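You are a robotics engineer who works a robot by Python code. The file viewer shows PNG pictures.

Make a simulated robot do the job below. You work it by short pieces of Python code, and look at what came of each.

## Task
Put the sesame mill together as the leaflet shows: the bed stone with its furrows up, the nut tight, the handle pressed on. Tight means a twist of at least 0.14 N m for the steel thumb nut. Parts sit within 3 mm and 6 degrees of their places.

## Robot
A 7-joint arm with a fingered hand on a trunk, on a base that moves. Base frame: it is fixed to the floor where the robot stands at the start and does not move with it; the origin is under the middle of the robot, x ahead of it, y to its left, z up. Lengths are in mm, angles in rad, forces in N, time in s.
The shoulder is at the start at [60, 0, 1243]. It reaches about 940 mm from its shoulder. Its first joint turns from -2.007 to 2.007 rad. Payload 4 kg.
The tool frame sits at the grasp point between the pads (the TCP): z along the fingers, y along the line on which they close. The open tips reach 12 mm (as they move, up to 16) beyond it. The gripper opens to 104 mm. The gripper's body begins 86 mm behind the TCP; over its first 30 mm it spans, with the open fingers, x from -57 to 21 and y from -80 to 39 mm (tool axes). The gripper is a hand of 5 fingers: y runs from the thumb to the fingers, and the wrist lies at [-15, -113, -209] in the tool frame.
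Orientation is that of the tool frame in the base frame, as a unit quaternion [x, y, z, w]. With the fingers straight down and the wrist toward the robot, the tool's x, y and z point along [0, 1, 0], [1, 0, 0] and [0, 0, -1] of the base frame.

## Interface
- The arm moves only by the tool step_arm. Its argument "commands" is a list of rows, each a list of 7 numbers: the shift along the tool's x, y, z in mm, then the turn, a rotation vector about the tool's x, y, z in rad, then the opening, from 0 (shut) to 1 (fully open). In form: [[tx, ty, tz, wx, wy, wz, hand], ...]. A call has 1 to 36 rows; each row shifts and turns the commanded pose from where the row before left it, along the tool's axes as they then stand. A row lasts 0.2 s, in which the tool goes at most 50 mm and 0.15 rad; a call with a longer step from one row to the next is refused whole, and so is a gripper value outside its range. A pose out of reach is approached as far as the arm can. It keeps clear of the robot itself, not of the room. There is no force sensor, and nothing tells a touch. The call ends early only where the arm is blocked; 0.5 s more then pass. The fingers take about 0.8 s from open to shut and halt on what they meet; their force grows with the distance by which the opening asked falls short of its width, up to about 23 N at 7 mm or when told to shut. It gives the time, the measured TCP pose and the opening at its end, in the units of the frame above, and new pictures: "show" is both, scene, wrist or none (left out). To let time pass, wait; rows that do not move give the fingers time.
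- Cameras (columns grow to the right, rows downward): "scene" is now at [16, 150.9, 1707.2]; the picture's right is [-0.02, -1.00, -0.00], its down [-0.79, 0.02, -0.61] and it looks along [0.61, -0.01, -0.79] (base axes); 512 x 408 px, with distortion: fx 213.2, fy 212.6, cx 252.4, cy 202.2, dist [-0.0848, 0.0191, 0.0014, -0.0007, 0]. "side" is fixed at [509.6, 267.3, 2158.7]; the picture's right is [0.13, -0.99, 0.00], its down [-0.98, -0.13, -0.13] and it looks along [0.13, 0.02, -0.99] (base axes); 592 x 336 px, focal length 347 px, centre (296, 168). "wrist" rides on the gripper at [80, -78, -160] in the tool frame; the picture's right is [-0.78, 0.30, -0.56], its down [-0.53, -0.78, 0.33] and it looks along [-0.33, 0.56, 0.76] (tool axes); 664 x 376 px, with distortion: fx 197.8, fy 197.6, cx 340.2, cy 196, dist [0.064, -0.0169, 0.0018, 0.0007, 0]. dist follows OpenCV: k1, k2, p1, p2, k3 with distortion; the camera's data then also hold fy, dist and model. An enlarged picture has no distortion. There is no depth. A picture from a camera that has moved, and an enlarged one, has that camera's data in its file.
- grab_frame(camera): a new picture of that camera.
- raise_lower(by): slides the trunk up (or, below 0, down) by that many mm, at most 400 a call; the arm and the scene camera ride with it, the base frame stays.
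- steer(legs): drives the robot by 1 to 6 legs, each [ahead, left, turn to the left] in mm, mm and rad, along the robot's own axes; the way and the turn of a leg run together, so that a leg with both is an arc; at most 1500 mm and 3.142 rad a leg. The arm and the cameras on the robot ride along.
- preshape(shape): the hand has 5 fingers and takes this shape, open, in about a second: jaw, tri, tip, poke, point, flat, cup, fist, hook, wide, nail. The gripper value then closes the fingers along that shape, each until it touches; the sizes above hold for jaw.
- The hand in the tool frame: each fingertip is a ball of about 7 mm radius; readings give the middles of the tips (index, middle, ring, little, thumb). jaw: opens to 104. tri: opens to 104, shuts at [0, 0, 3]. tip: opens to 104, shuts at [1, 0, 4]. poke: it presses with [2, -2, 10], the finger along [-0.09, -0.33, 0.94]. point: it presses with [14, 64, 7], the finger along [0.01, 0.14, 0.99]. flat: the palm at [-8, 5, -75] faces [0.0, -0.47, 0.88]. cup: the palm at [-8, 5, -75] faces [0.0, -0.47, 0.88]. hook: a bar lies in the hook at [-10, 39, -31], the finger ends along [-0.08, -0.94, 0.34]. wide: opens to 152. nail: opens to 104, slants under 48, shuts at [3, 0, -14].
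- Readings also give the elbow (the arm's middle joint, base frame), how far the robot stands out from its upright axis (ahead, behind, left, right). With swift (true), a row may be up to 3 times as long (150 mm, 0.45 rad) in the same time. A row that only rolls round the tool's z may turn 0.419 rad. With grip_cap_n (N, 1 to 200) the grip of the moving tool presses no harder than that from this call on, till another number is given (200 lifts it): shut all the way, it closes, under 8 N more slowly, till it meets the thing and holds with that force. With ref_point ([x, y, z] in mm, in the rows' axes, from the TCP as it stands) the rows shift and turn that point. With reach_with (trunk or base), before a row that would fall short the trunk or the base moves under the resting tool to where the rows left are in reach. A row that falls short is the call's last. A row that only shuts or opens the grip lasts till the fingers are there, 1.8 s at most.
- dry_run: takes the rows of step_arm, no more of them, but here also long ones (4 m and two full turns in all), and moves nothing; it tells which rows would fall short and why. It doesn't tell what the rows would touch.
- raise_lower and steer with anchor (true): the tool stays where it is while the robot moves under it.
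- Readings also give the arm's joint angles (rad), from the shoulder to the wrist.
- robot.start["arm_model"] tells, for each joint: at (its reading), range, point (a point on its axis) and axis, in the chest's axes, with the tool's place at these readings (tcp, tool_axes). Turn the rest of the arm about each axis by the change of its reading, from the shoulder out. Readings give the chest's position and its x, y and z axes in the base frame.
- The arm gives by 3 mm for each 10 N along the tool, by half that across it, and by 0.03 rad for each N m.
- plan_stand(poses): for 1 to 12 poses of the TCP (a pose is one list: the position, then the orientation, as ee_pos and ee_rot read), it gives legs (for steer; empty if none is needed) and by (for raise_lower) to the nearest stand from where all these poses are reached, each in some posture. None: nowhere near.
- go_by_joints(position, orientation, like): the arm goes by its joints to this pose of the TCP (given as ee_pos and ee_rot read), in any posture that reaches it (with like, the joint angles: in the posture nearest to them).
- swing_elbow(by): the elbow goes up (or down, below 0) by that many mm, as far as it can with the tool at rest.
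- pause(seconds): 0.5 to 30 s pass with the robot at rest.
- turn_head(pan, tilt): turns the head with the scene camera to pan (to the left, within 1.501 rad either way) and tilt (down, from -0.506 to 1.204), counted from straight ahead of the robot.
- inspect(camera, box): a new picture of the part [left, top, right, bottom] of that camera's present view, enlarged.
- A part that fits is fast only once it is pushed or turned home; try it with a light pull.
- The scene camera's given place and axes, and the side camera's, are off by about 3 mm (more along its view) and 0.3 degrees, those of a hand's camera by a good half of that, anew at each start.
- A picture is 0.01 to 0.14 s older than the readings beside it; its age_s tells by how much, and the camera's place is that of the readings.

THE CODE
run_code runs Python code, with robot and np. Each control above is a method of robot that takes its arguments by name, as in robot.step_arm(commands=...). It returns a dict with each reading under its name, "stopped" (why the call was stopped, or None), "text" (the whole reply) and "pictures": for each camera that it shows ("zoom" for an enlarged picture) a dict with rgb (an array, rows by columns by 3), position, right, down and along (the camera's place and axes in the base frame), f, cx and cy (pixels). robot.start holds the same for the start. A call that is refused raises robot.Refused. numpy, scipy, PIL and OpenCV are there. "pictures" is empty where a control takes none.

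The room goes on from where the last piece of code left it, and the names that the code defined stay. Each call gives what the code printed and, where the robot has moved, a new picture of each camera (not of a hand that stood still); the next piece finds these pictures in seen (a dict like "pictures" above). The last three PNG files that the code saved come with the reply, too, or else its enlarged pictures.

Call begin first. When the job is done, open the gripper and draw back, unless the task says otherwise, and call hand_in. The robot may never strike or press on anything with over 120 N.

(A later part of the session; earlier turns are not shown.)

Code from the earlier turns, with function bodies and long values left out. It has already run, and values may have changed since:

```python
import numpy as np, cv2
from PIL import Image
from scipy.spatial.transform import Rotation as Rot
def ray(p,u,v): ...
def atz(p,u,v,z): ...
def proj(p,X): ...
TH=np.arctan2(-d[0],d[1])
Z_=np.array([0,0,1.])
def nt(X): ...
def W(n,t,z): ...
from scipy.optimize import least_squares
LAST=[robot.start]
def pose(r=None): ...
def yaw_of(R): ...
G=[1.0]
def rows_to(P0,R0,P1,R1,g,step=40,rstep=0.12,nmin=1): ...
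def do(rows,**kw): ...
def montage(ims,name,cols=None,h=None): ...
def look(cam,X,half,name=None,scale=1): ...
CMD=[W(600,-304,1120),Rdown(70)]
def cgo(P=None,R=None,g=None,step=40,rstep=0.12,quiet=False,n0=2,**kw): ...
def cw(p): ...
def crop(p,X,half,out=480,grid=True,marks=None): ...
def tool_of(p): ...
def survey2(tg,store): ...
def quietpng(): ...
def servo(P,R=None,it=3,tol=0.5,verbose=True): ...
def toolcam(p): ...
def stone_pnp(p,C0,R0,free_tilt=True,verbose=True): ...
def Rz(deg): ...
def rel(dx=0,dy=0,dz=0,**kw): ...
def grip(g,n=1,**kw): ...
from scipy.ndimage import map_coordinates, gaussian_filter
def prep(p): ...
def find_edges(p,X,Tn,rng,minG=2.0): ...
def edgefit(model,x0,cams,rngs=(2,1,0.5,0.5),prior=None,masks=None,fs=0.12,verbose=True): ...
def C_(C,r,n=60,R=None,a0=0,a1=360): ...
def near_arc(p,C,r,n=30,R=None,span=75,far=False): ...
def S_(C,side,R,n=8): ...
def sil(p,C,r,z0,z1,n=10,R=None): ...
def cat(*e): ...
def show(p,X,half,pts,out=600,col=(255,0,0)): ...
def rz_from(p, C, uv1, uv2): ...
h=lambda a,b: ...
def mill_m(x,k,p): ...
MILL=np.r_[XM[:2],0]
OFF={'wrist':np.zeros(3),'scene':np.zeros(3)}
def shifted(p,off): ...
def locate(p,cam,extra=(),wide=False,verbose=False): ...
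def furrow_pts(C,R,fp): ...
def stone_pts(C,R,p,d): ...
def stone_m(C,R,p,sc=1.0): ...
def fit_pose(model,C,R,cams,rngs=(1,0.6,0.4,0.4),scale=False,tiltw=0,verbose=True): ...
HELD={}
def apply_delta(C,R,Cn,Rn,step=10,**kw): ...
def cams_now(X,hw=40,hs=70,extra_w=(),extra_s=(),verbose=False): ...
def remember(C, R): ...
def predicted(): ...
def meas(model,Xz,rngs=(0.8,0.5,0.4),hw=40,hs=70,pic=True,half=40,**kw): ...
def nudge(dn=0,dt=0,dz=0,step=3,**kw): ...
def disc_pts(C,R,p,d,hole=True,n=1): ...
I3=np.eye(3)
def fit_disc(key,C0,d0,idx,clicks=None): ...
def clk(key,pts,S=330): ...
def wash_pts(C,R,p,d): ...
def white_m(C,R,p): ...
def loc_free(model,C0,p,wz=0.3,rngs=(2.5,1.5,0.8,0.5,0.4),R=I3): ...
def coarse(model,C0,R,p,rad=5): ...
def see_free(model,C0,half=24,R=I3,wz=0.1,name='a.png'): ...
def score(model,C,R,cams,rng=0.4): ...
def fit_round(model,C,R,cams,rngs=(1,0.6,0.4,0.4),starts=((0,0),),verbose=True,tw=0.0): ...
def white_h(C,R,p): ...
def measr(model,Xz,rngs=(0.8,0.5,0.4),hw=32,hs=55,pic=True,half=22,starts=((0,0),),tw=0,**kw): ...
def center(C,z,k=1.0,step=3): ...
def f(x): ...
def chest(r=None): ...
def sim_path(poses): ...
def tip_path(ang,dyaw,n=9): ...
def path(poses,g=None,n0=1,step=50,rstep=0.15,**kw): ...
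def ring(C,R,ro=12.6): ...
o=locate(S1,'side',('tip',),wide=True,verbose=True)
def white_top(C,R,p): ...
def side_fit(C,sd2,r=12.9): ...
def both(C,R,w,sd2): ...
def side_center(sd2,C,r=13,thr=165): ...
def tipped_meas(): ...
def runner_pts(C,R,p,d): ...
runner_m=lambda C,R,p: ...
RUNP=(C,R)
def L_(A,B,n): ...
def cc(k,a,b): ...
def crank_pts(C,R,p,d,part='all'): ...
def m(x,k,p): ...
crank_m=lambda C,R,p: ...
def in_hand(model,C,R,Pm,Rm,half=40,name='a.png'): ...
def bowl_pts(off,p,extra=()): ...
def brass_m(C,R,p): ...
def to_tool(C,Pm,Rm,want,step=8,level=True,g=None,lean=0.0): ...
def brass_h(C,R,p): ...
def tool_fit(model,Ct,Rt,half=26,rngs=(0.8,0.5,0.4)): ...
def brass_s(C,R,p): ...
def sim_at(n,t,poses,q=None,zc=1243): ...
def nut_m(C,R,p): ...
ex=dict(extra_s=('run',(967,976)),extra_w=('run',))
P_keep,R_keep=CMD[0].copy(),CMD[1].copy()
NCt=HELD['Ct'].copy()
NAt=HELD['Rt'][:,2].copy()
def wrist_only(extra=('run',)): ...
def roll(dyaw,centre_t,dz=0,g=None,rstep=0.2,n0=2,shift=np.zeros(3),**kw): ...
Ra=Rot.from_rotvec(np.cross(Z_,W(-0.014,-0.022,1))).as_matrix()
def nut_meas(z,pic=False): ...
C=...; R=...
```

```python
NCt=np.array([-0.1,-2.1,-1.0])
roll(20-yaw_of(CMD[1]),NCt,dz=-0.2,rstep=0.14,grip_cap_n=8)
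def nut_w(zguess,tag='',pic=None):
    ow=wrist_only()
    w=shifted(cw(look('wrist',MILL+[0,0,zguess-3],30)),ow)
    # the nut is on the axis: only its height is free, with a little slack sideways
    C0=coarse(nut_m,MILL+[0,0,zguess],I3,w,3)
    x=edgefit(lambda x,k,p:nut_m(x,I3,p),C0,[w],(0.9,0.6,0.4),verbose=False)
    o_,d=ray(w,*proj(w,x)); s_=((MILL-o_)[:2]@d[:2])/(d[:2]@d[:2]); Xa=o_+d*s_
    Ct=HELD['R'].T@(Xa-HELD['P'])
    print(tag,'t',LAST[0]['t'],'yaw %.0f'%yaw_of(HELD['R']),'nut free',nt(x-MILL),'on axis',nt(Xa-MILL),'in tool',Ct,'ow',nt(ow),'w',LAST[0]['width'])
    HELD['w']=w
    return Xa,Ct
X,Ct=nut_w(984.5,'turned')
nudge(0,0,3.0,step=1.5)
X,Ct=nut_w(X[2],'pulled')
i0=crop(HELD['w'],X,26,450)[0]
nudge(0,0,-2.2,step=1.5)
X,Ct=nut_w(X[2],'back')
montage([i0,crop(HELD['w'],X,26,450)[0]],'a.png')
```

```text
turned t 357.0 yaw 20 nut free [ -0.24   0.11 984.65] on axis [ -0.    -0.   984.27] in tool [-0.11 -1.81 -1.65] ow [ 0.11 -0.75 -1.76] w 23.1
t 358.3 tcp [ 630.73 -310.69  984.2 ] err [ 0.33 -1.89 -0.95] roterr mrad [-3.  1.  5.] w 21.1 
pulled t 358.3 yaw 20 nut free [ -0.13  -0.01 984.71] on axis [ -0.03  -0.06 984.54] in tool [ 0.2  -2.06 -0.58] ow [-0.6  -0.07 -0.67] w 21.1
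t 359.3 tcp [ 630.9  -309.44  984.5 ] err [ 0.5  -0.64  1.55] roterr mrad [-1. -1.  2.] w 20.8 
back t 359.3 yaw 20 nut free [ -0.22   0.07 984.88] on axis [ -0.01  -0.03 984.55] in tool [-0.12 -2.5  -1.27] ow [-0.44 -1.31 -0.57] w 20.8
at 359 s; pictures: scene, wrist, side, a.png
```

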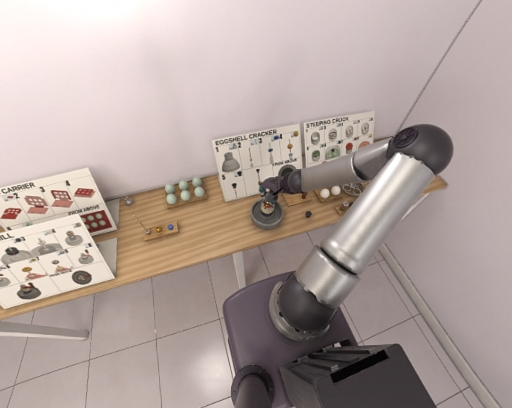

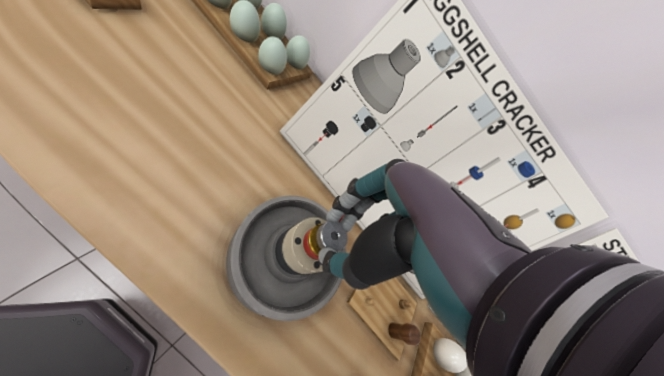

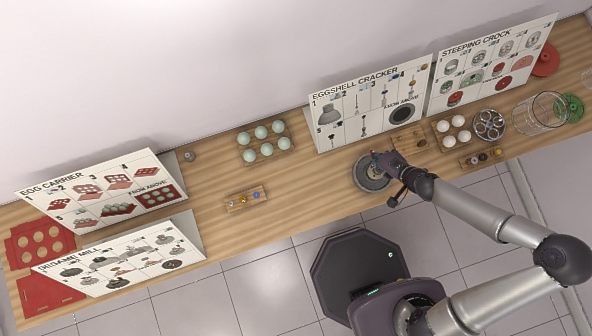

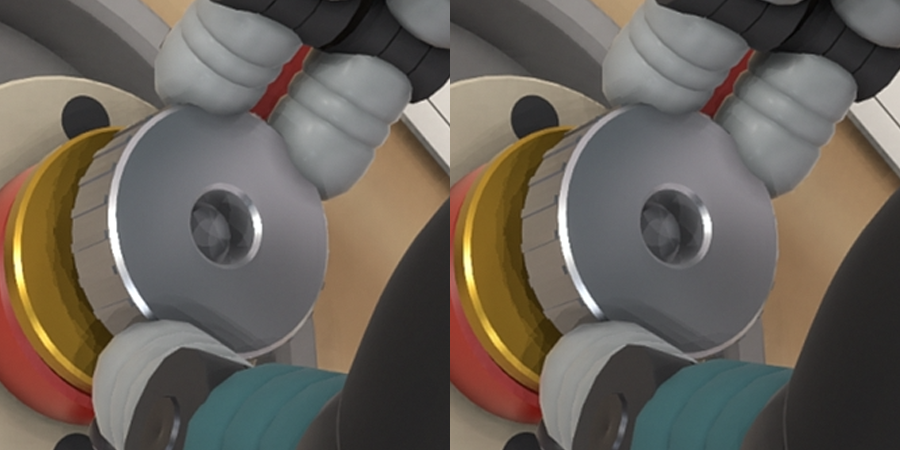

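```python
WANT=np.array([0.0,-2.2,-1.6]); NZ=[984.5]; turned=[85.0]
def stroke(y0=165,y1=20,cap=8,check=True,dzs=-0.3):
    do([[0,0,0,0,0,0,0.3],[0,0,0,0,0,0,0.42],[0,0,0,0,0,0,0.42]],grip_cap_n=20)
    roll(100-yaw_of(CMD[1]),WANT,rstep=0.25,n0=2 if check else 0)
    if check:
        w,s_=cams_now(MILL+[0,0,NZ[0]-3],34,55,extra_s=(),extra_w=())
        C,R=fit_round(nut_m,MILL+[0,0,NZ[0]-0.4],I3,[w,s_],(1.0,0.7,0.5,0.4),tw=1.0,verbose=False); NZ[0]=C[2]
        wb,sb=HELD['big']; Cr,Rr=fit_pose(runner_dots,*RUNP,[wb,sb],(2.5,1.5,0.8,0.5),tiltw=200,verbose=False)
        print('  turned %.0f: nut'%turned[0],nt(C-MILL),'runner yaw %.1f'%np.degrees(np.arctan2(Rr[1,0],Rr[0,0])-TH),'z %.1f'%Cr[2]); HELD['cams']=(w,s_)
    roll(y0-yaw_of(CMD[1]),WANT,rstep=0.25,n0=3)
    for k in range(2):
        X,Ct=nut_w(NZ[0],'  open')
        e=Ct-WANT
        if np.linalg.norm(e)<0.8: break
        rel(*(e*0.85),n0=3,quiet=True)
    do([[0,0,0,0,0,0,0.0]]*2,grip_cap_n=cap)
    r=roll(y1-y0,WANT,dz=dzs,rstep=0.16); turned[0]+=y0-y1
    print('  stroke end',r['t'],r['width'],[r['fingertips'][i] for i in(0,1,4)],r['stopped'])
def runner_dots(C,R,p): return cat(*[C_(C+R@Rz(45+90*k)@[22.5,0,0],3.75,20,R) for k in range(4)])
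stroke(); stroke(); stroke()
montage([crop(p,MILL+[0,0,975],36,450)[0] for p in HELD['cams']],'a.png')
```

```text
offs [-0.57  1.59  0.43] [-2.2   1.75 -0.89] tcp [ -1.03   1.63 983.58] ee [ -1.15   2.68 983.3 ] cmd [ -0.48   3.35 982.95]
  turned 85: nut [  0.07  -0.15 984.25] runner yaw 86.6 z 947.5
  open t 364.7 yaw 165 nut free [  0.37  -0.34 984.94] on axis [  0.13   0.08 984.23] in tool [-0.2  -2.71 -0.33] ow [-0.04  0.5   0.54] w 42.9
  open t 365.6 yaw 165 nut free [  0.27  -0.14 984.83] on axis [  0.14   0.08 984.46] in tool [-0.78 -1.72 -2.13] ow [-1.93 -0.26 -0.34] w 42.9
  stroke end 371.9 20.4 [[9.2, 16.4, 3.8], [-8.4, 14.7, 4.9], [0.1, -20.9, 3.2]] None
offs [-0.34  1.03 -0.1 ] [-1.95  1.9  -1.03] tcp [ -0.58   3.59 981.66] ee [ -1.25   4.06 980.7 ] cmd [ -0.25   4.14 982.  ]
  turned 230: nut [  0.18   0.01 983.81] runner yaw 86.5 z 947.7
  open t 377.3 yaw 165 nut free [  0.32  -0.33 984.5 ] on axis [  0.09   0.05 983.85] in tool [ 0.35 -1.42 -0.7 ] ow [-0.49  1.43 -0.1 ] w 43.6
  open t 378.2 yaw 165 nut free [  0.1   -0.02 984.35] on axis [  0.06   0.04 984.25] in tool [ 0.05 -2.58 -2.74] ow [-0.78 -0.18 -1.41] w 43.6
  stroke end 384.8 19.9 [[9.6, 15.3, 4.8], [-8.6, 14.7, 3.8], [-1.5, -22.3, 3.1]] None
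offs [-0.86  0.66 -1.03] [-1.25  1.78 -2.19] tcp [ -0.06   2.18 982.44] ee [  0.23   3.22 983.4 ] cmd [ -0.66   3.9  981.92]
  turned 375: nut [ -0.12  -0.17 983.63] runner yaw 86.7 z 947.6
  open t 390.0 yaw 165 nut free [  0.34  -0.09 983.85] on axis [  0.21   0.13 983.48] in tool [ 1.31 -0.64 -0.87] ow [-0.53  0.12  0.24] w 42.0
  open t 390.9 yaw 165 nut free [  0.2    0.01 983.68] on axis [  0.15   0.09 983.55] in tool [-0.72 -2.99 -1.6 ] ow [-0.98 -0.48 -0.89] w 42.0
  stroke end 397.4 20.9 [[9.7, 13.9, 5.0], [-8.2, 14.0, 2.8], [-0.2, -23.6, 2.9]] None
at 397 s; pictures: scene, wrist, side, a.png
```

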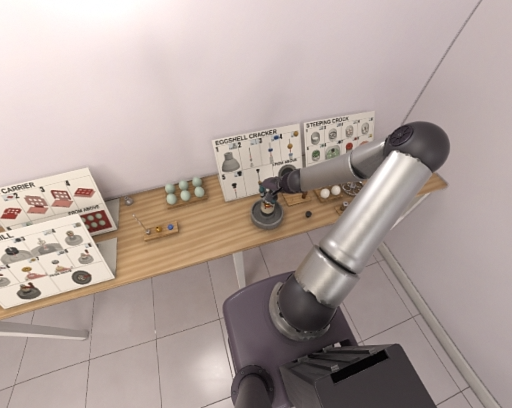

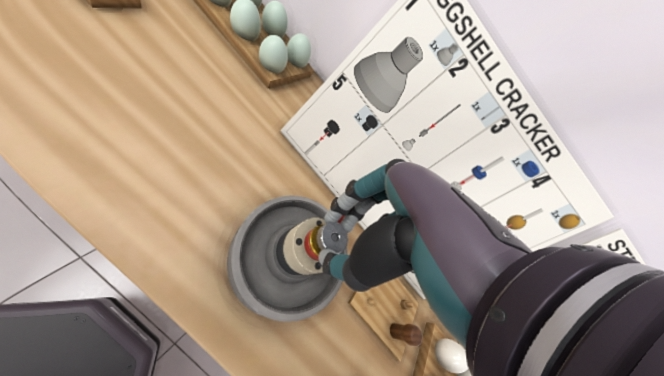

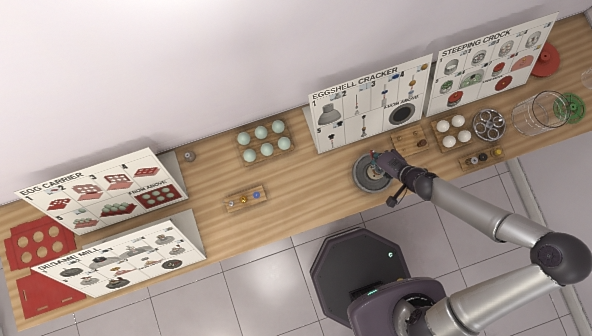

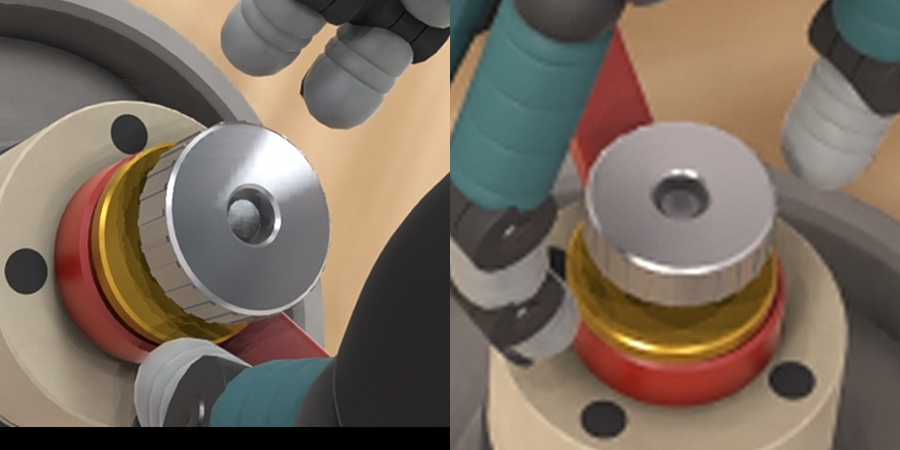

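```python
import io,contextlib
def qstroke(**kw):
    f_=io.StringIO()
    with contextlib.redirect_stdout(f_): stroke(**kw)
    L=f_.getvalue().splitlines()
    for l in L:
        if l.startswith('  turned') or l.startswith('  stroke') or 'STOP' in l: print(l)
    print('     ',[l for l in L if l.startswith('  open')][-1][:130],'| scene off',nt(OFF['scene']))
for k in range(5): qstroke()
montage([crop(p,MILL+[0,0,975],36,450)[0] for p in HELD['cams']],'a.png')
```

```text
turned 520: nut [  0.11  -0.01 982.81] runner yaw 86.6 z 947.5
  stroke end 409.8 22.3 [[8.5, 14.8, 4.2], [-8.7, 14.7, 4.1], [0.1, -22.9, 2.9]] None
        open t 403.7 yaw 165 nut free [  0.62  -0.36 983.63] on axis [  0.31   0.18 982.73] in tool [-0.5  -2.06 -1.76] ow [ 0.09 -0.83  | scene off [-2.24  1.78 -0.7 ]
  turned 665: nut [  0.05  -0.16 982.58] runner yaw 86.5 z 947.7
  stroke end 422.9 22.0 [[9.0, 14.6, 4.0], [-8.4, 13.6, 4.3], [0.0, -23.0, 2.7]] None
        open t 416.3 yaw 165 nut free [  0.32  -0.26 982.85] on axis [  0.12   0.07 982.29] in tool [-0.85 -2.3  -2.03] ow [ 0.24  0.38  | scene off [-0.82  1.83 -2.35]
  turned 810: nut [  0.13  -0.2  981.92] runner yaw 86.8 z 947.5
  stroke end 435.4 21.1 [[9.3, 16.1, 4.5], [-8.7, 15.5, 3.7], [-1.5, -22.6, 2.5]] None
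        open t 429.3 yaw 165 nut free [  0.22  -0.2  982.32] on axis [  0.08   0.05 981.9 ] in tool [-0.13 -1.79 -1.37] ow [-0.99  1.1   | scene off [-1.19  1.75 -2.15]
  turned 955: nut [  0.    -0.09 981.43] runner yaw 86.7 z 947.6
  stroke end 447.5 22.0 [[9.0, 15.1, 4.3], [-9.5, 13.6, 4.6], [-0.4, -23.0, 3.3]] None
        open t 441.6 yaw 165 nut free [  0.35  -0.22 982.06] on axis [  0.16   0.1  981.52] in tool [ 0.01 -2.47 -1.07] ow [-0.22  0.77  | scene off [-2.31  1.83 -0.81]
  turned 1100: nut [  0.14  -0.07 981.16] runner yaw 86.5 z 947.8
  stroke end 458.9 20.1 [[9.7, 15.2, 4.3], [-9.1, 14.5, 4.2], [-1.6, -22.9, 3.2]] None
        open t 453.0 yaw 165 nut free [  0.18  -0.08 981.21] on axis [  0.1    0.06 980.97] in tool [-0.29 -1.87 -1.25] ow [-1.36  0.07  | scene off [-1.29  1.85 -2.07]
at 459 s; pictures: scene, wrist, side, a.png
```

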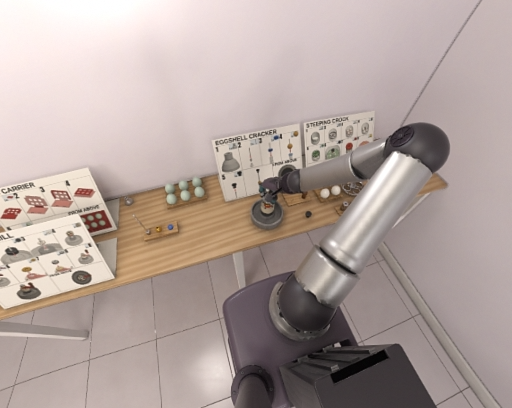

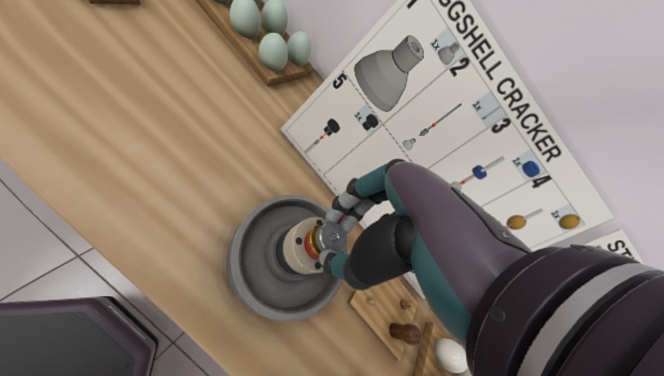

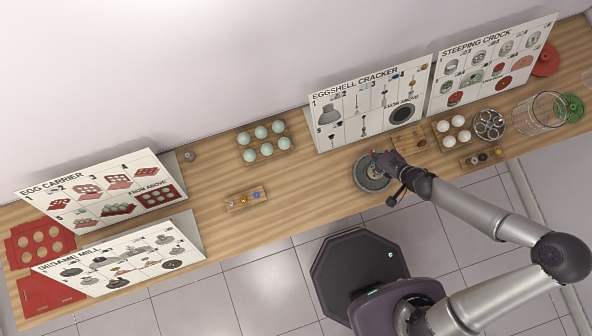

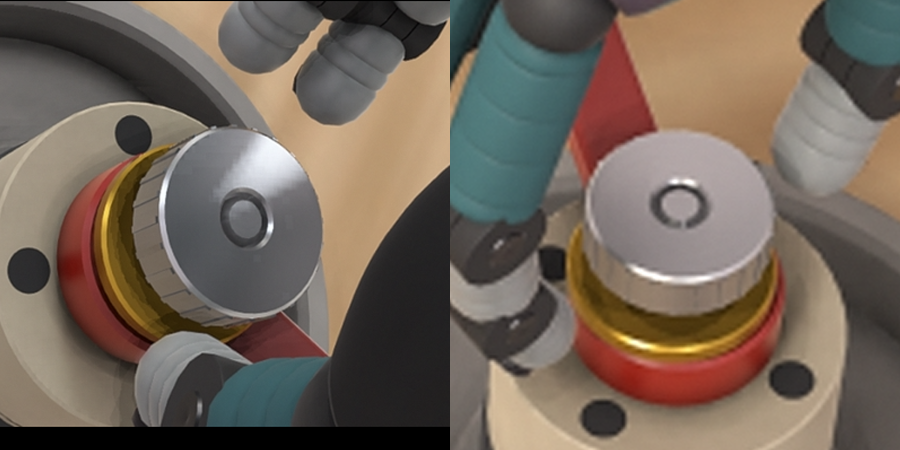

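```python
def crank_dir():
    p=shifted(look('side',MILL+[0,0,950],100),o); g=p['rgb'].astype(float)
    m=(g[...,0]>1.9*g[...,1])&(g[...,0]>70)&(g[...,2]>0.75*g[...,1]); v,u=np.nonzero(m)
    X=np.array([atz(p,a,b,955) for a,b in zip(u[::3],v[::3])])-MILL; rr=np.hypot(X[:,0],X[:,1]); k=(rr>25)&(rr<60)
    if k.sum()<20: return None
    return round(float(np.degrees(np.arctan2(X[k,1].mean(),X[k,0].mean())-TH)),1)
print('crank',crank_dir())
for k in range(3):
    z0=NZ[0]; qstroke(); cd=crank_dir(); print('crank',cd)
    if cd is None or abs(cd+3.3)>4: break
montage([crop(p,MILL+[0,0,975],36,450)[0] for p in HELD['cams']],'a.png')
```

```text
crank 0.2
  turned 1245: nut [ -0.22  -0.17 980.86] runner yaw 86.6 z 947.8
  stroke end 471.6 20.7 [[9.4, 16.1, 4.7], [-8.8, 15.3, 3.6], [-0.7, -21.5, 3.4]] None
        open t 465.0 yaw 165 nut free [  0.4   -0.22 980.79] on axis [  0.19   0.12 980.21] in tool [-0.29 -1.97 -0.45] ow [-2.53  0.13  | scene off [-1.29  1.85 -2.26]
crank 0.1
  turned 1390: nut [  0.06  -0.08 979.88] runner yaw 86.7 z 947.5
  stroke end 483.9 23.6 [[9.0, 15.5, 4.0], [-9.3, 15.6, 2.4], [0.2, -22.0, 3.0]] None
        open t 477.9 yaw 165 nut free [  0.29  -0.22 980.34] on axis [  0.12   0.07 979.84] in tool [-0.01 -2.16 -1.72] ow [-0.84  0.85  | scene off [-2.26  1.88 -0.79]
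crank 0.4
  turned 1535: nut [ -0.07  -0.   979.83] runner yaw 86.6 z 947.8
  stroke end 494.9 21.8 [[9.4, 14.2, 3.9], [-8.2, 14.6, 4.1], [0.1, -23.6, 2.8]] None
        open t 489.2 yaw 165 nut free [  0.39  -0.26 980.28] on axis [  0.17   0.1  979.65] in tool [ 0.03 -2.23 -1.16] ow [-2.23  0.61  | scene off [-2.17  1.9  -0.88]
crank -0.1
at 495 s; pictures: scene, wrist, side, a.png
```

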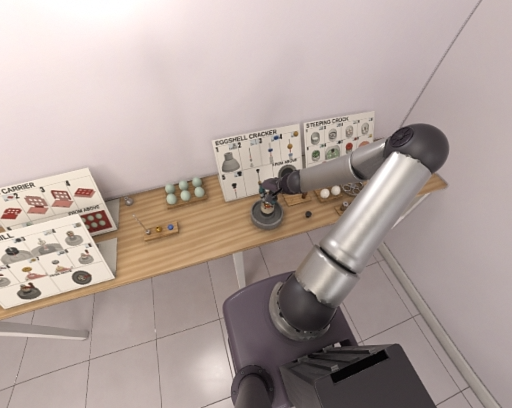

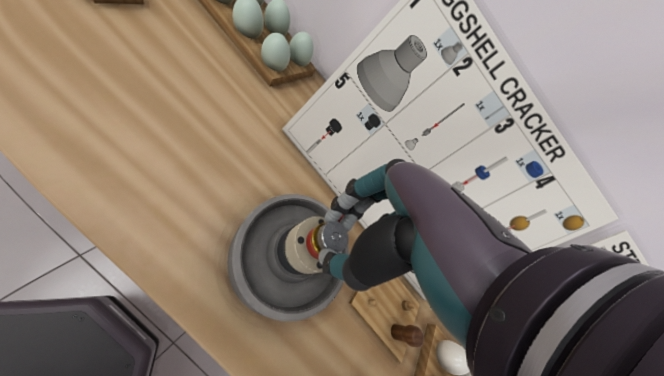

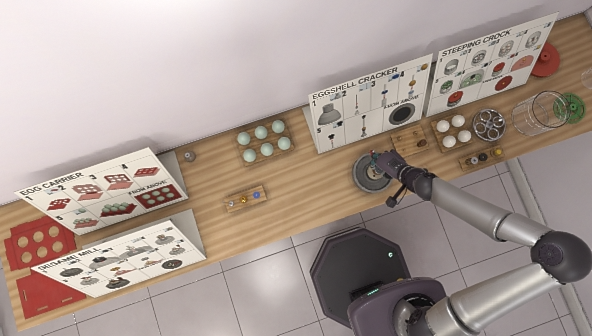

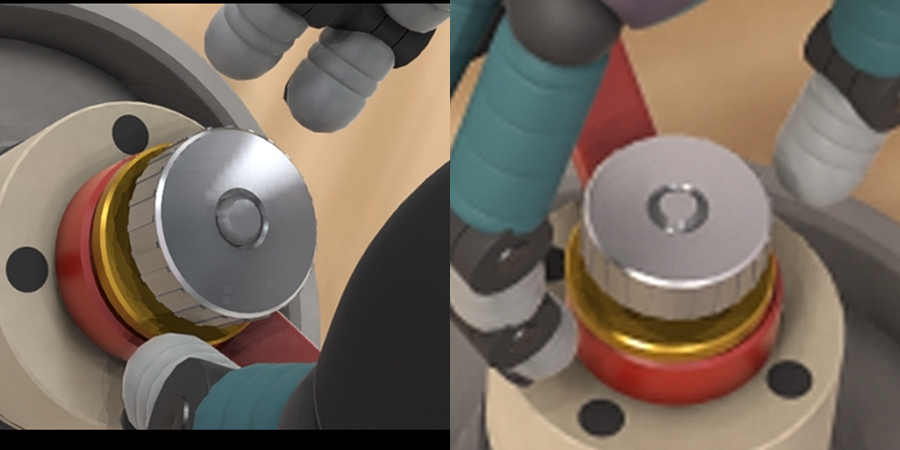

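```python
def rib_phase(w,X,NR=24):
    g=w['rgb'].astype(float).mean(2); d=w['position']-X; a0=np.arctan2(d[1],d[0])
    a=a0+np.radians(np.arange(-75,30,0.25)); prof=0
    for dz in np.arange(2.5,8.6,0.5):
        uv=proj(w,X+np.stack([15.1*np.cos(a),15.1*np.sin(a),-dz+0*a],1)); prof=prof+map_coordinates(g,[uv[:,1],uv[:,0]],order=1)
    prof/=13; hp=prof-gaussian_filter(prof,20); win=np.hanning(len(a))
    amp={n:abs((hp*win*np.exp(-1j*n*a)).sum())/win.sum() for n in (20,22,24,26,28,30,32)}
    c=(hp*win*np.exp(-1j*NR*a)).sum(); ph=(-np.degrees(np.angle(c))/NR)%(360/NR)
    return ph,amp,hp
def strip(w,X):
    d=w['position']-X; a0=np.arctan2(d[1],d[0]); a=np.radians(np.arange(0,360,0.25))+TH
    rows=[]
    for r_,dz in [(r_,0.3) for r_ in np.arange(13.5,16.5,0.1)]+[(15.1,dz) for dz in np.arange(0.5,10,0.2)]:
        uv=proj(w,X+np.stack([r_*np.cos(a),r_*np.sin(a),-dz+0*a],1)); rows.append(np.stack([map_coordinates(w['rgb'][...,k].astype(float),[uv[:,1],uv[:,0]],order=1) for k in range(3)],1))
    return np.array(rows).astype(np.uint8)
ims=[]
for k in range(3):
    if k: roll(-5,WANT,n0=3); turned[0]+=5
    X,Ct=nut_w(979.5,'step'); X=MILL+[0,0,X[2]]; ph,amp,hp=rib_phase(HELD['w'],X); print(round(ph,1),{a:round(b,2) for a,b in amp.items()}); ims.append(strip(HELD['w'],X))
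montage(ims,'a.png',1)
```

```text
step t 494.9 yaw 20 nut free [ -0.05  -0.05 979.76] on axis [ -0.03  -0.06 979.73] in tool [-0.86 -3.08 -2.28] ow [ 0.56  0.22 -0.64] w 21.8
12.4 {20: np.float64(0.28), 22: np.float64(1.23), 24: np.float64(1.94), 26: np.float64(1.83), 28: np.float64(1.19), 30: np.float64(0.38), 32: np.float64(0.29)}
step t 495.7 yaw 16 nut free [  0.03   0.   979.88] on axis [  0.01   0.01 979.91] in tool [-1.46 -3.11 -2.35] ow [-0.13 -1.47 -0.47] w 21.4
12.0 {20: np.float64(0.69), 22: np.float64(1.02), 24: np.float64(1.64), 26: np.float64(1.53), 28: np.float64(0.72), 30: np.float64(0.13), 32: np.float64(0.22)}
step t 496.8 yaw 11 nut free [ -0.15  -0.05 979.89] on axis [ -0.08  -0.1  979.76] in tool [-2.88 -3.37 -2.45] ow [-0.25  0.61 -1.09] w 20.5
14.3 {20: np.float64(1.94), 22: np.float64(2.02), 24: np.float64(0.88), 26: np.float64(1.23), 28: np.float64(1.67), 30: np.float64(0.86), 32: np.float64(0.22)}
at 497 s; pictures: scene, wrist, side, a.png
```

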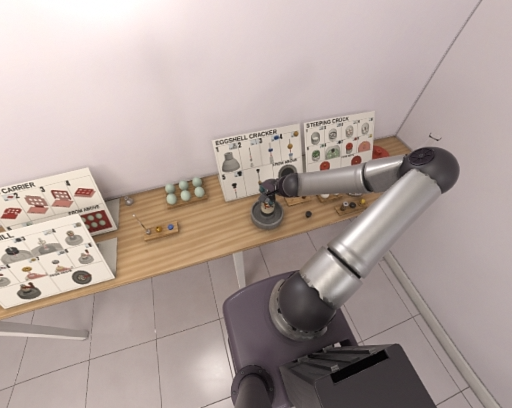

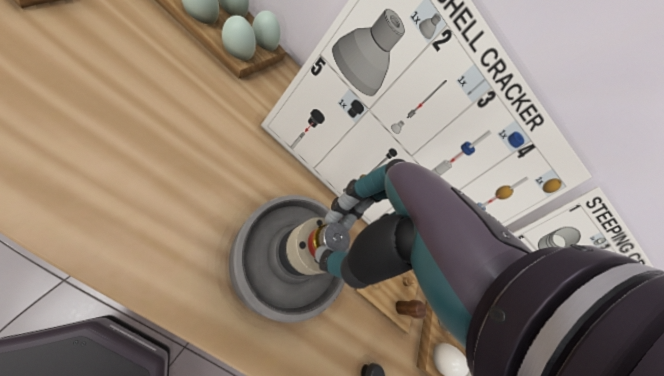

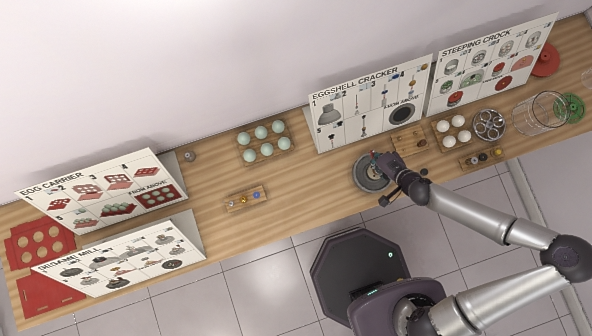

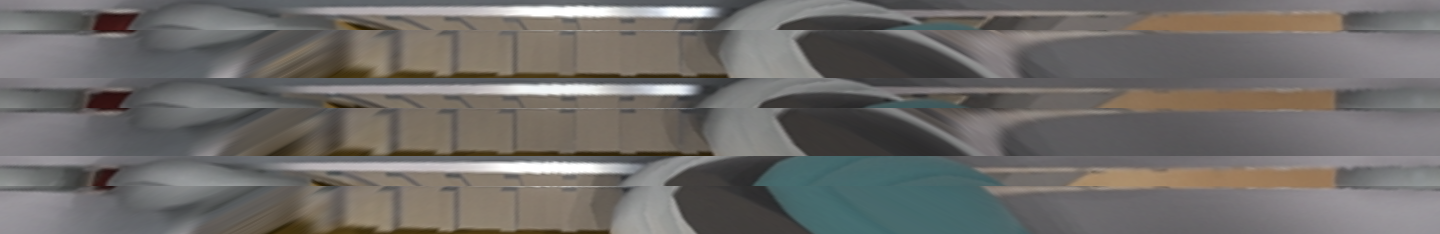

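```python
print(LAST[0]['fingertips'])
i0=crop(HELD['w'],X,30,450)[0]
do([[0,0,0,0,0,0,0.3],[0,0,0,0,0,0,0.42],[0,0,0,0,0,0,0.42]],grip_cap_n=20)
roll(135-yaw_of(CMD[1]),WANT,rstep=0.2,n0=3)
NZ[0]=979.8
for k in range(3):
    X,Ct=nut_w(NZ[0],'  open'); e=Ct-WANT
    if np.linalg.norm(e)<0.7: break
    rel(*(e*0.8),n0=3,quiet=True)
print('crank',crank_dir())
NX=MILL+[0,0,979.8]
ims=[strip(HELD['w'],NX)]
montage([i0,crop(HELD['w'],X,30,450)[0]],'a.png')
```

```text
[[9.1, 13.4, 3.6], [-7.3, 16.2, 5.1], [-24.9, -5.1, -64.9], [-37.4, -4.6, -69.8], [4.6, -21.5, 2.8]]
  open t 501.5 yaw 135 nut free [  0.18  -0.72 980.78] on axis [  0.16   0.01 979.7 ] in tool [ 0.56 -1.29 -1.6 ] ow [-0.35  1.52 -0.4 ] w 43.8
  open t 502.4 yaw 135 nut free [  0.17  -0.71 980.93] on axis [  0.16   0.   979.88] in tool [ 0.47 -2.22 -2.34] ow [-0.64  0.76 -0.62] w 43.8
  open t 503.5 yaw 135 nut free [  0.17  -0.83 980.85] on axis [  0.15   0.   979.62] in tool [ 0.42 -2.09 -1.59] ow [-0.02  0.51  0.27] w 43.8
crank None
at 503 s; pictures: scene, wrist, side, a.png
```

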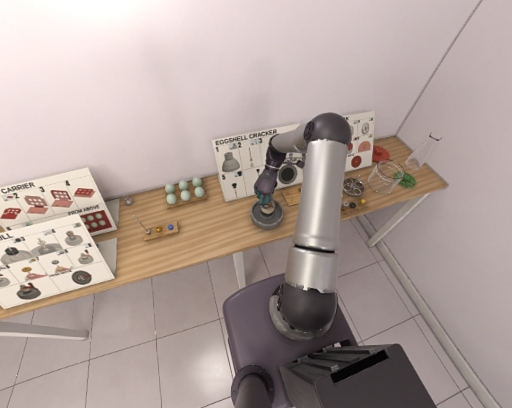

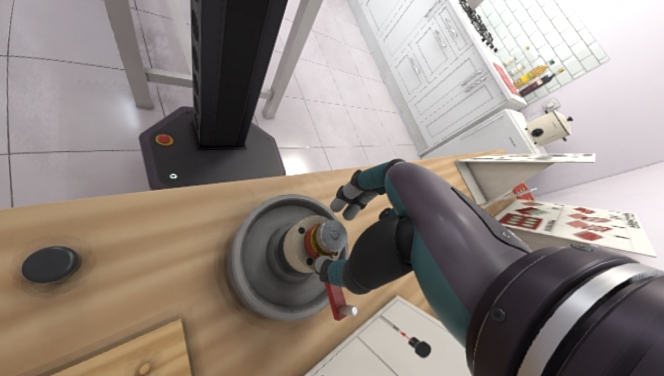

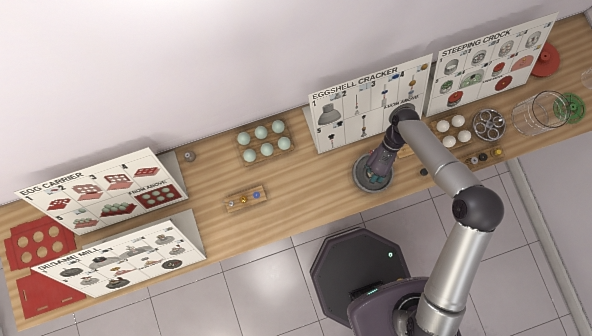

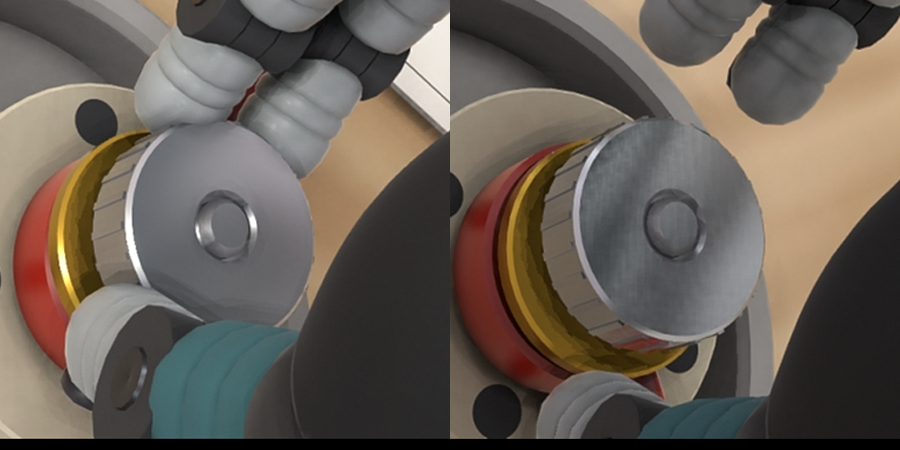

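```python
def rib_prof(w,X,lo,hi):
    g=w['rgb'].astype(float).mean(2); a=np.radians(np.arange(lo,hi,0.1))+TH; prof=0
    for dz in np.arange(1.0,8.6,0.5):
        uv=proj(w,X+np.stack([15.2*np.cos(a),15.2*np.sin(a),-dz+0*a],1)); prof=prof+map_coordinates(g,[uv[:,1],uv[:,0]],order=1)
    return prof-gaussian_filter(prof,25)
def run_yaw():
    Cr,Rr=fit_pose(runner_dots,*RUNQ,[HELD['a']],(2.0,1.2,0.7,0.5),tiltw=200,verbose=False); return Cr,Rr
RUNQ=list(RUNP)
ims=[]
def gauge(tag):
    ow=wrist_only(extra=()); w=shifted(cw(look('wrist',NX-[0,0,3],30)),ow); HELD['w']=w
    C0=coarse(nut_m,NX,I3,w,3); x=edgefit(lambda x,k,p:nut_m(x,I3,p),C0,[w],(0.9,0.6,0.4),verbose=False)
    RUNQ[:]=run_yaw(); Rr=RUNQ[1]
    s_=strip(w,x); ims.append(s_[20:,600:1440])
    print(tag,'t',LAST[0]['t'],'hand %.1f'%yaw_of(HELD['R']),'runner %.2f'%np.degrees(np.arctan2(Rr[1,0],Rr[0,0])-TH),'nut in tool',HELD['R'].T@(x-HELD['P']),'ow',nt(ow),[LAST[0]['fingertips'][i] for i in(0,1,4)],LAST[0]['width'])
    return x
gauge('open')
do([[0,0,0,0,0,0,0.0]]*2,grip_cap_n=7); do([[0,0,0,0,0,0,0.0]]*3,grip_cap_n=40)
gauge('grip')
for k in range(6):
    roll(-4,WANT,n0=2); gauge('turn')
montage([Image.fromarray(i).resize((1260,87),Image.LANCZOS) for i in ims],'a.png',1)
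```

```text
open t 503.5 hand 135.1 runner 86.17 nut in tool [ 1.05 -2.68 -2.87] ow [-0.03  0.51  0.28] [[9.0, 28.7, 4.5], [-7.5, 28.9, 4.2], [-0.5, -29.5, 3.0]] 43.8
grip t 506.3 hand 135.2 runner 86.12 nut in tool [ 0.2  -1.52 -2.57] ow [ 0.27  0.14 -0.82] [[10.3, 15.3, 3.2], [-8.7, 15.3, 2.9], [0.7, -19.8, 2.4]] 19.4
turn t 507.2 hand 131.5 runner 86.21 nut in tool [-0.24 -1.53 -2.35] ow [-1.58 -0.07 -1.  ] [[9.8, 15.0, 3.1], [-9.7, 15.6, 2.7], [-1.7, -20.3, 2.6]] 18.6
turn t 508.0 hand 127.9 runner 86.15 nut in tool [-0.26 -1.66 -2.43] ow [-0.85  1.13 -0.03] [[9.8, 15.0, 3.1], [-9.7, 15.6, 2.7], [-1.7, -20.3, 2.6]] 19.0
turn t 508.8 hand 123.7 runner 86.10 nut in tool [ 0.6  -1.77 -1.53] ow [-0.28  0.54  0.8 ] [[9.7, 17.0, 2.8], [-9.9, 14.2, 3.2], [-1.7, -20.3, 2.6]] 18.7
turn t 509.7 hand 119.6 runner 86.14 nut in tool [ 1.07 -1.79 -1.87] ow [-1.14  0.18 -0.51] [[9.7, 17.0, 2.8], [-9.9, 14.2, 3.2], [-2.2, -20.5, 2.2]] 18.8
turn t 510.5 hand 115.7 runner 86.06 nut in tool [ 1.19 -2.08 -1.84] ow [-0.19 -0.08 -1.25] [[7.1, 16.2, 3.4], [-10.1, 12.8, 2.2], [-1.8, -21.3, 2.3]] 18.2
turn t 511.2 hand 111.9 runner 86.02 nut in tool [ 1.45 -1.84 -1.5 ] ow [-0.08  0.93 -1.23] [[7.9, 15.6, 4.0], [-8.7, 12.6, 3.4], [-1.8, -21.3, 2.3]] 17.7
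at 511 s; pictures: scene, wrist, side, a.png
```

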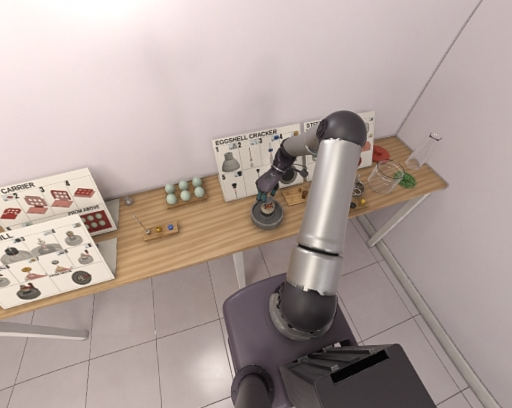

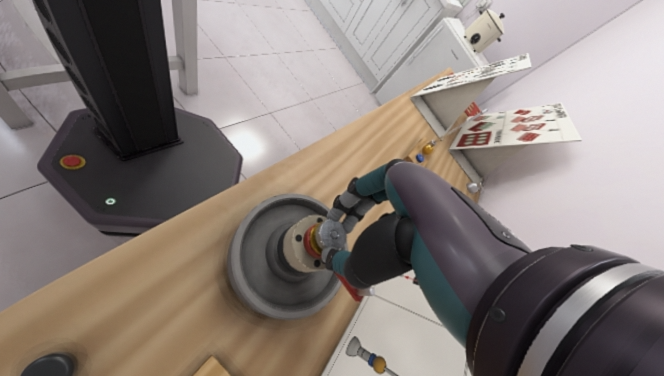

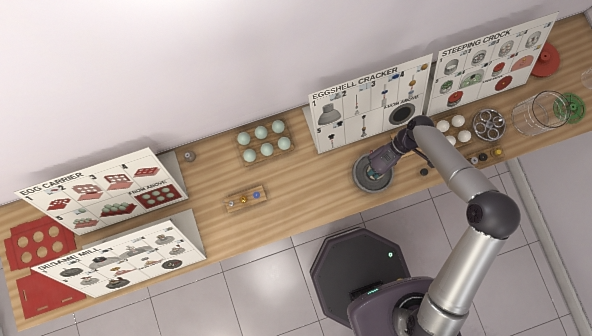

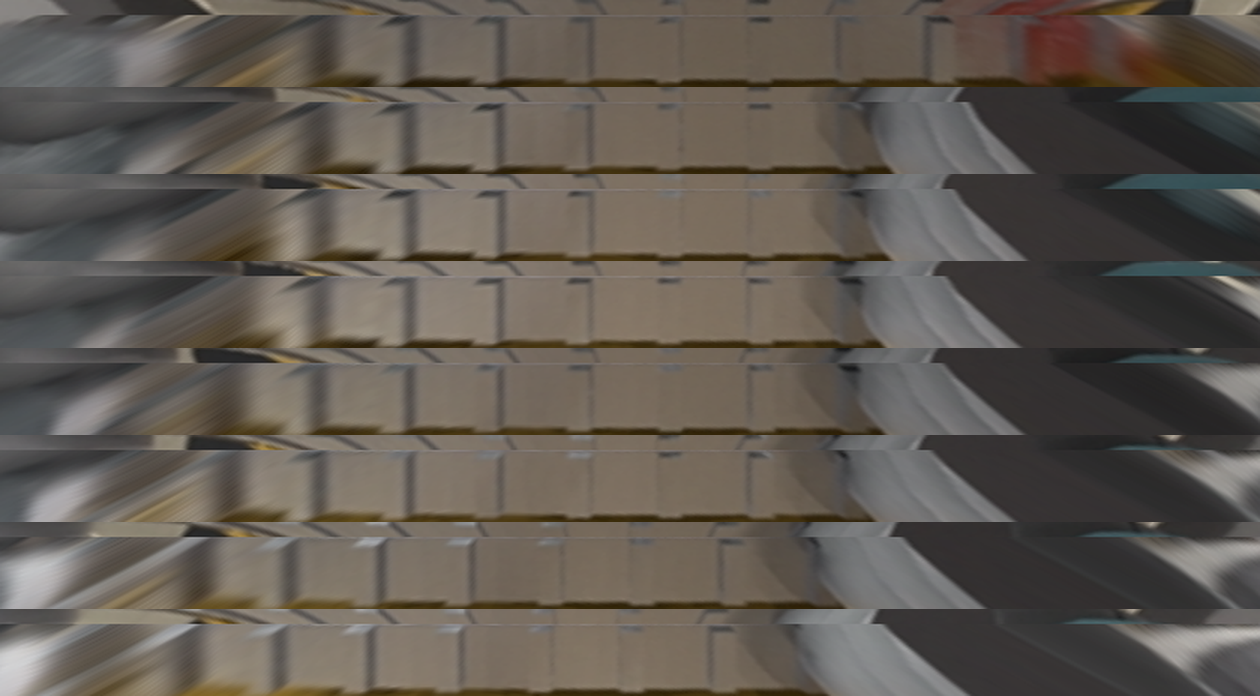

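```python
ims=ims[-1:]
for k in range(7):
    roll(-4,WANT,n0=2); x=gauge('turn')
    ry=np.degrees(np.arctan2(RUNQ[1][1,0],RUNQ[1][0,0])-TH)
    if ry<84.5 or abs(LAST[0]['fingertips'][4][0])>4.5 or np.linalg.norm((HELD['R'].T@(x-HELD['P']))[:2]-WANT[:2])>3.2: break
montage([Image.fromarray(i).resize((1260,87),Image.LANCZOS) for i in ims],'a.png',1)
Image.fromarray(crop(HELD['w'],NX,30,450)[0]).save('b.png')
```

```text
turn t 512.1 hand 108.0 runner 86.17 nut in tool [ 1.72 -1.93 -1.56] ow [-0.84  0.48 -0.01] [[9.0, 15.6, 3.8], [-10.0, 13.6, 2.7], [-1.8, -21.3, 2.3]] 17.5
turn t 512.9 hand 104.1 runner 86.18 nut in tool [-0.37 -2.11 -1.38] ow [ 0.3   1.31 -1.5 ] [[6.9, 14.5, 4.5], [-10.0, 13.6, 2.7], [4.2, -20.6, 2.7]] 17.8
turn t 513.8 hand 99.7 runner 86.14 nut in tool [-0.99 -1.95 -1.35] ow [-1.21  0.28 -1.35] [[8.0, 15.3, 3.1], [-9.1, 14.4, 2.8], [1.0, -21.2, 2.8]] 17.7
turn t 514.6 hand 95.8 runner 86.02 nut in tool [-2.01 -1.81 -1.48] ow [ 0.07  0.01 -0.36] [[8.0, 15.3, 3.1], [-9.1, 14.4, 2.8], [-1.1, -21.5, 2.7]] 18.1
turn t 515.4 hand 92.0 runner 86.20 nut in tool [-2.52 -1.94 -1.68] ow [ 0.6   0.75 -0.81] [[8.4, 14.1, 3.7], [-8.6, 15.9, 3.8], [-3.2, -20.9, 2.9]] 18.1
turn t 516.5 hand 87.7 runner 86.34 nut in tool [-3.58 -2.49 -1.92] ow [-0.1   0.87 -0.56] [[7.9, 13.3, 3.2], [-8.0, 15.3, 4.2], [4.5, -19.7, 2.0]] 18.2
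at 517 s; pictures: scene, wrist, side, a.png, b.png
```

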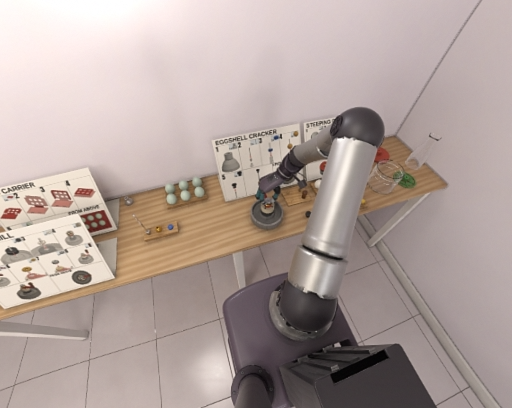

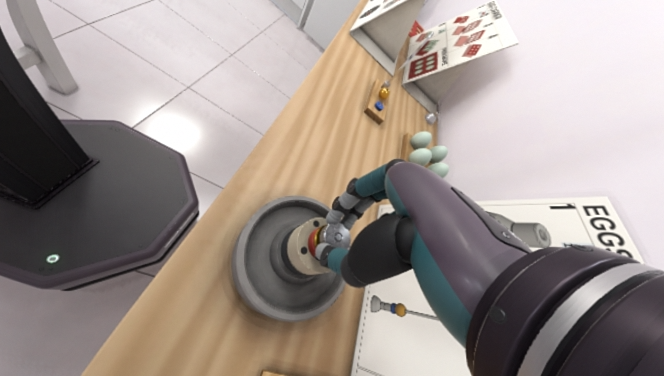

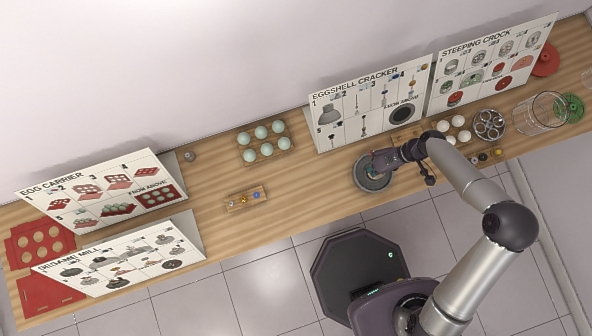

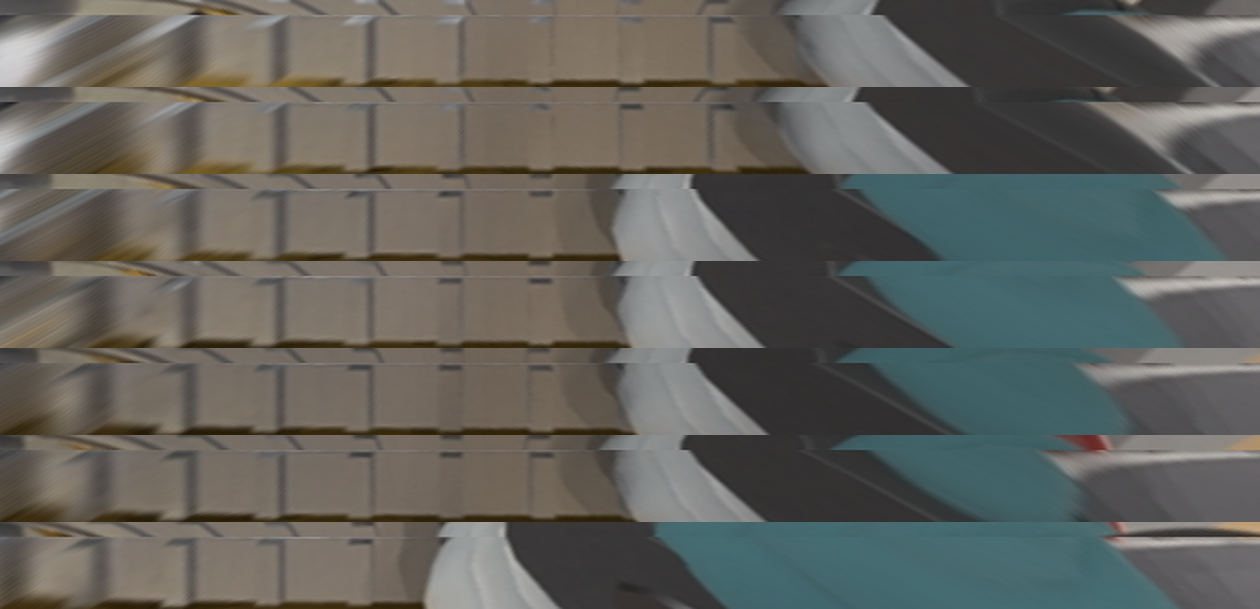

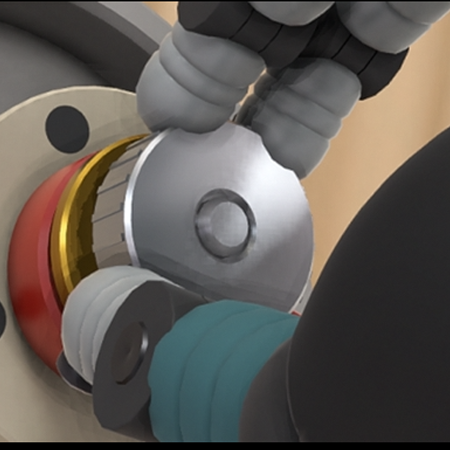

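```python
def snap(): return cw(robot.grab_frame(camera='wrist')['pictures']['wrist'])
def rel_motion(A,B,dbg=None):
    ga=cv2.cvtColor(A['rgb'],cv2.COLOR_RGB2GRAY); gb=cv2.cvtColor(B['rgb'],cv2.COLOR_RGB2GRAY)
    mask=np.full(ga.shape,255,np.uint8); cv2.fillPoly(mask,[np.array([[325,195],[345,165],[405,145],[560,220],[664,235],[664,376],[440,376],[400,300],[350,315],[300,310],[305,240]])],0)
    pts=cv2.goodFeaturesToTrack(ga,600,0.004,6,mask=mask); p2,ok,_=cv2.calcOpticalFlowPyrLK(ga,gb,pts,None,winSize=(15,15),maxLevel=3,criteria=(3,50,0.001))
    X=[];U=[];kind=[]
    for a,b,k in zip(pts[:,0],p2[:,0],ok[:,0]):
        if not k: continue
        o_,d=ray(A,*a)
        if d[2]>-0.25: continue
        q=nt(atz(A,*a,851.4)); f_=nt(atz(A,*a,0)); rr=np.hypot(*(atz(A,*a,896)-MILL)[:2])
        if np.hypot(*(atz(A,*a,947.8)-MILL)[:2])<28: Xp=atz(A,*a,947.8); kd=0
        elif 62<rr<74: Xp=atz(A,*a,896); kd=0
        elif rr<100: continue
        elif 512<q[0]<755 and -560<q[1]<100: Xp=W(*q); kd=1
        elif q[0]>=765 and -560<q[1]<-150:
            nl=W(0.865,0,-0.5); Xp=o_+d*((W(764,0,853)-o_)@nl)/(d@nl); kd=2
        elif q[0]<495 and np.hypot(f_[0]-125,f_[1]+215)>430 and f_[0]>-200: Xp=W(*f_); kd=3
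        else: continue
        X.append(Xp); U.append(b); kind.append(kd)
    X=np.array(X); U=np.array(U); Pt=tool_of(A)[0]
    def f(x):
        R=Rot.from_rotvec(x[3:]/1000).as_matrix(); q=dict(A); q['position']=Pt+x[:3]+R@(A['position']-Pt)
        for k in('right','down','along'): q[k]=R@A[k]
        return (proj(q,X)-U).ravel()
    s=least_squares(f,np.zeros(6),loss='cauchy',f_scale=0.1)
    print('  moved',nt(s.x[:3]),'turned mrad',nt(s.x[3:]),'pts',np.bincount(kind),'med px %.3f'%np.median(np.abs(s.fun)))
    return s.x
A=snap(); print('cmd yaw',yaw_of(CMD[1]),'read',yaw_of(tool_of(A)[1]))
do([[0,0,0,0,0,0,0.3],[0,0,0,0,0,0,0.42],[0,0,0,0,0,0,0.42],[0,0,0,0,0,0,0.42]])
B=snap(); print('read',yaw_of(tool_of(B)[1]))
rel_motion(A,B); ims=[]; gauge('open'); quietpng()
```

```text
cmd yaw 87.0 read 87.7917666364325
read 87.31731390409834
  moved [2.71 0.53 1.21] turned mrad [-1.36 -4.39 -8.46] pts [ 3  5 14 31] med px 0.958
open t 518.6 hand 87.2 runner 86.38 nut in tool [-0.57 -3.31 -1.06] ow [0.66 0.17 0.49] [[8.2, 28.9, 3.4], [-7.8, 27.7, 4.2], [0.0, -30.4, 3.0]] 44.0
at 519 s; pictures: scene, wrist, side, z.png
```

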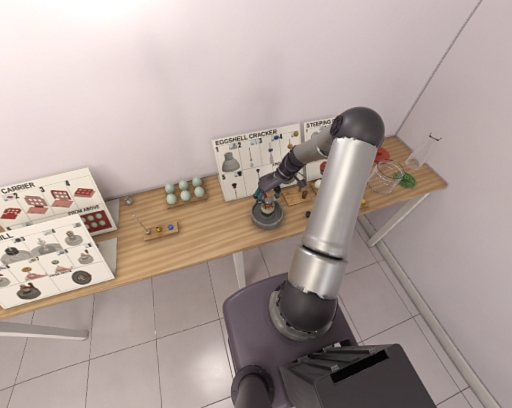

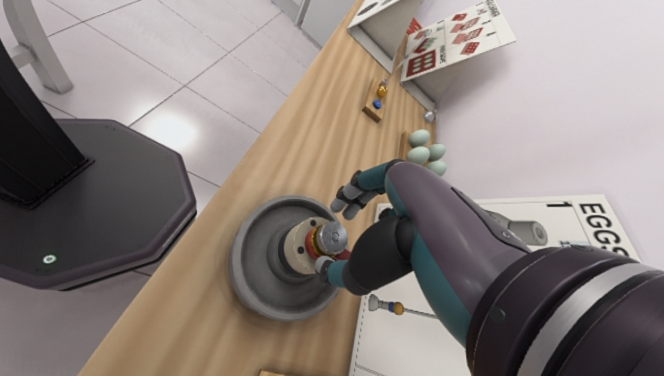

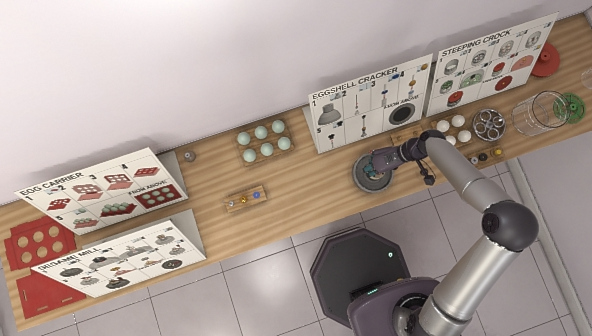

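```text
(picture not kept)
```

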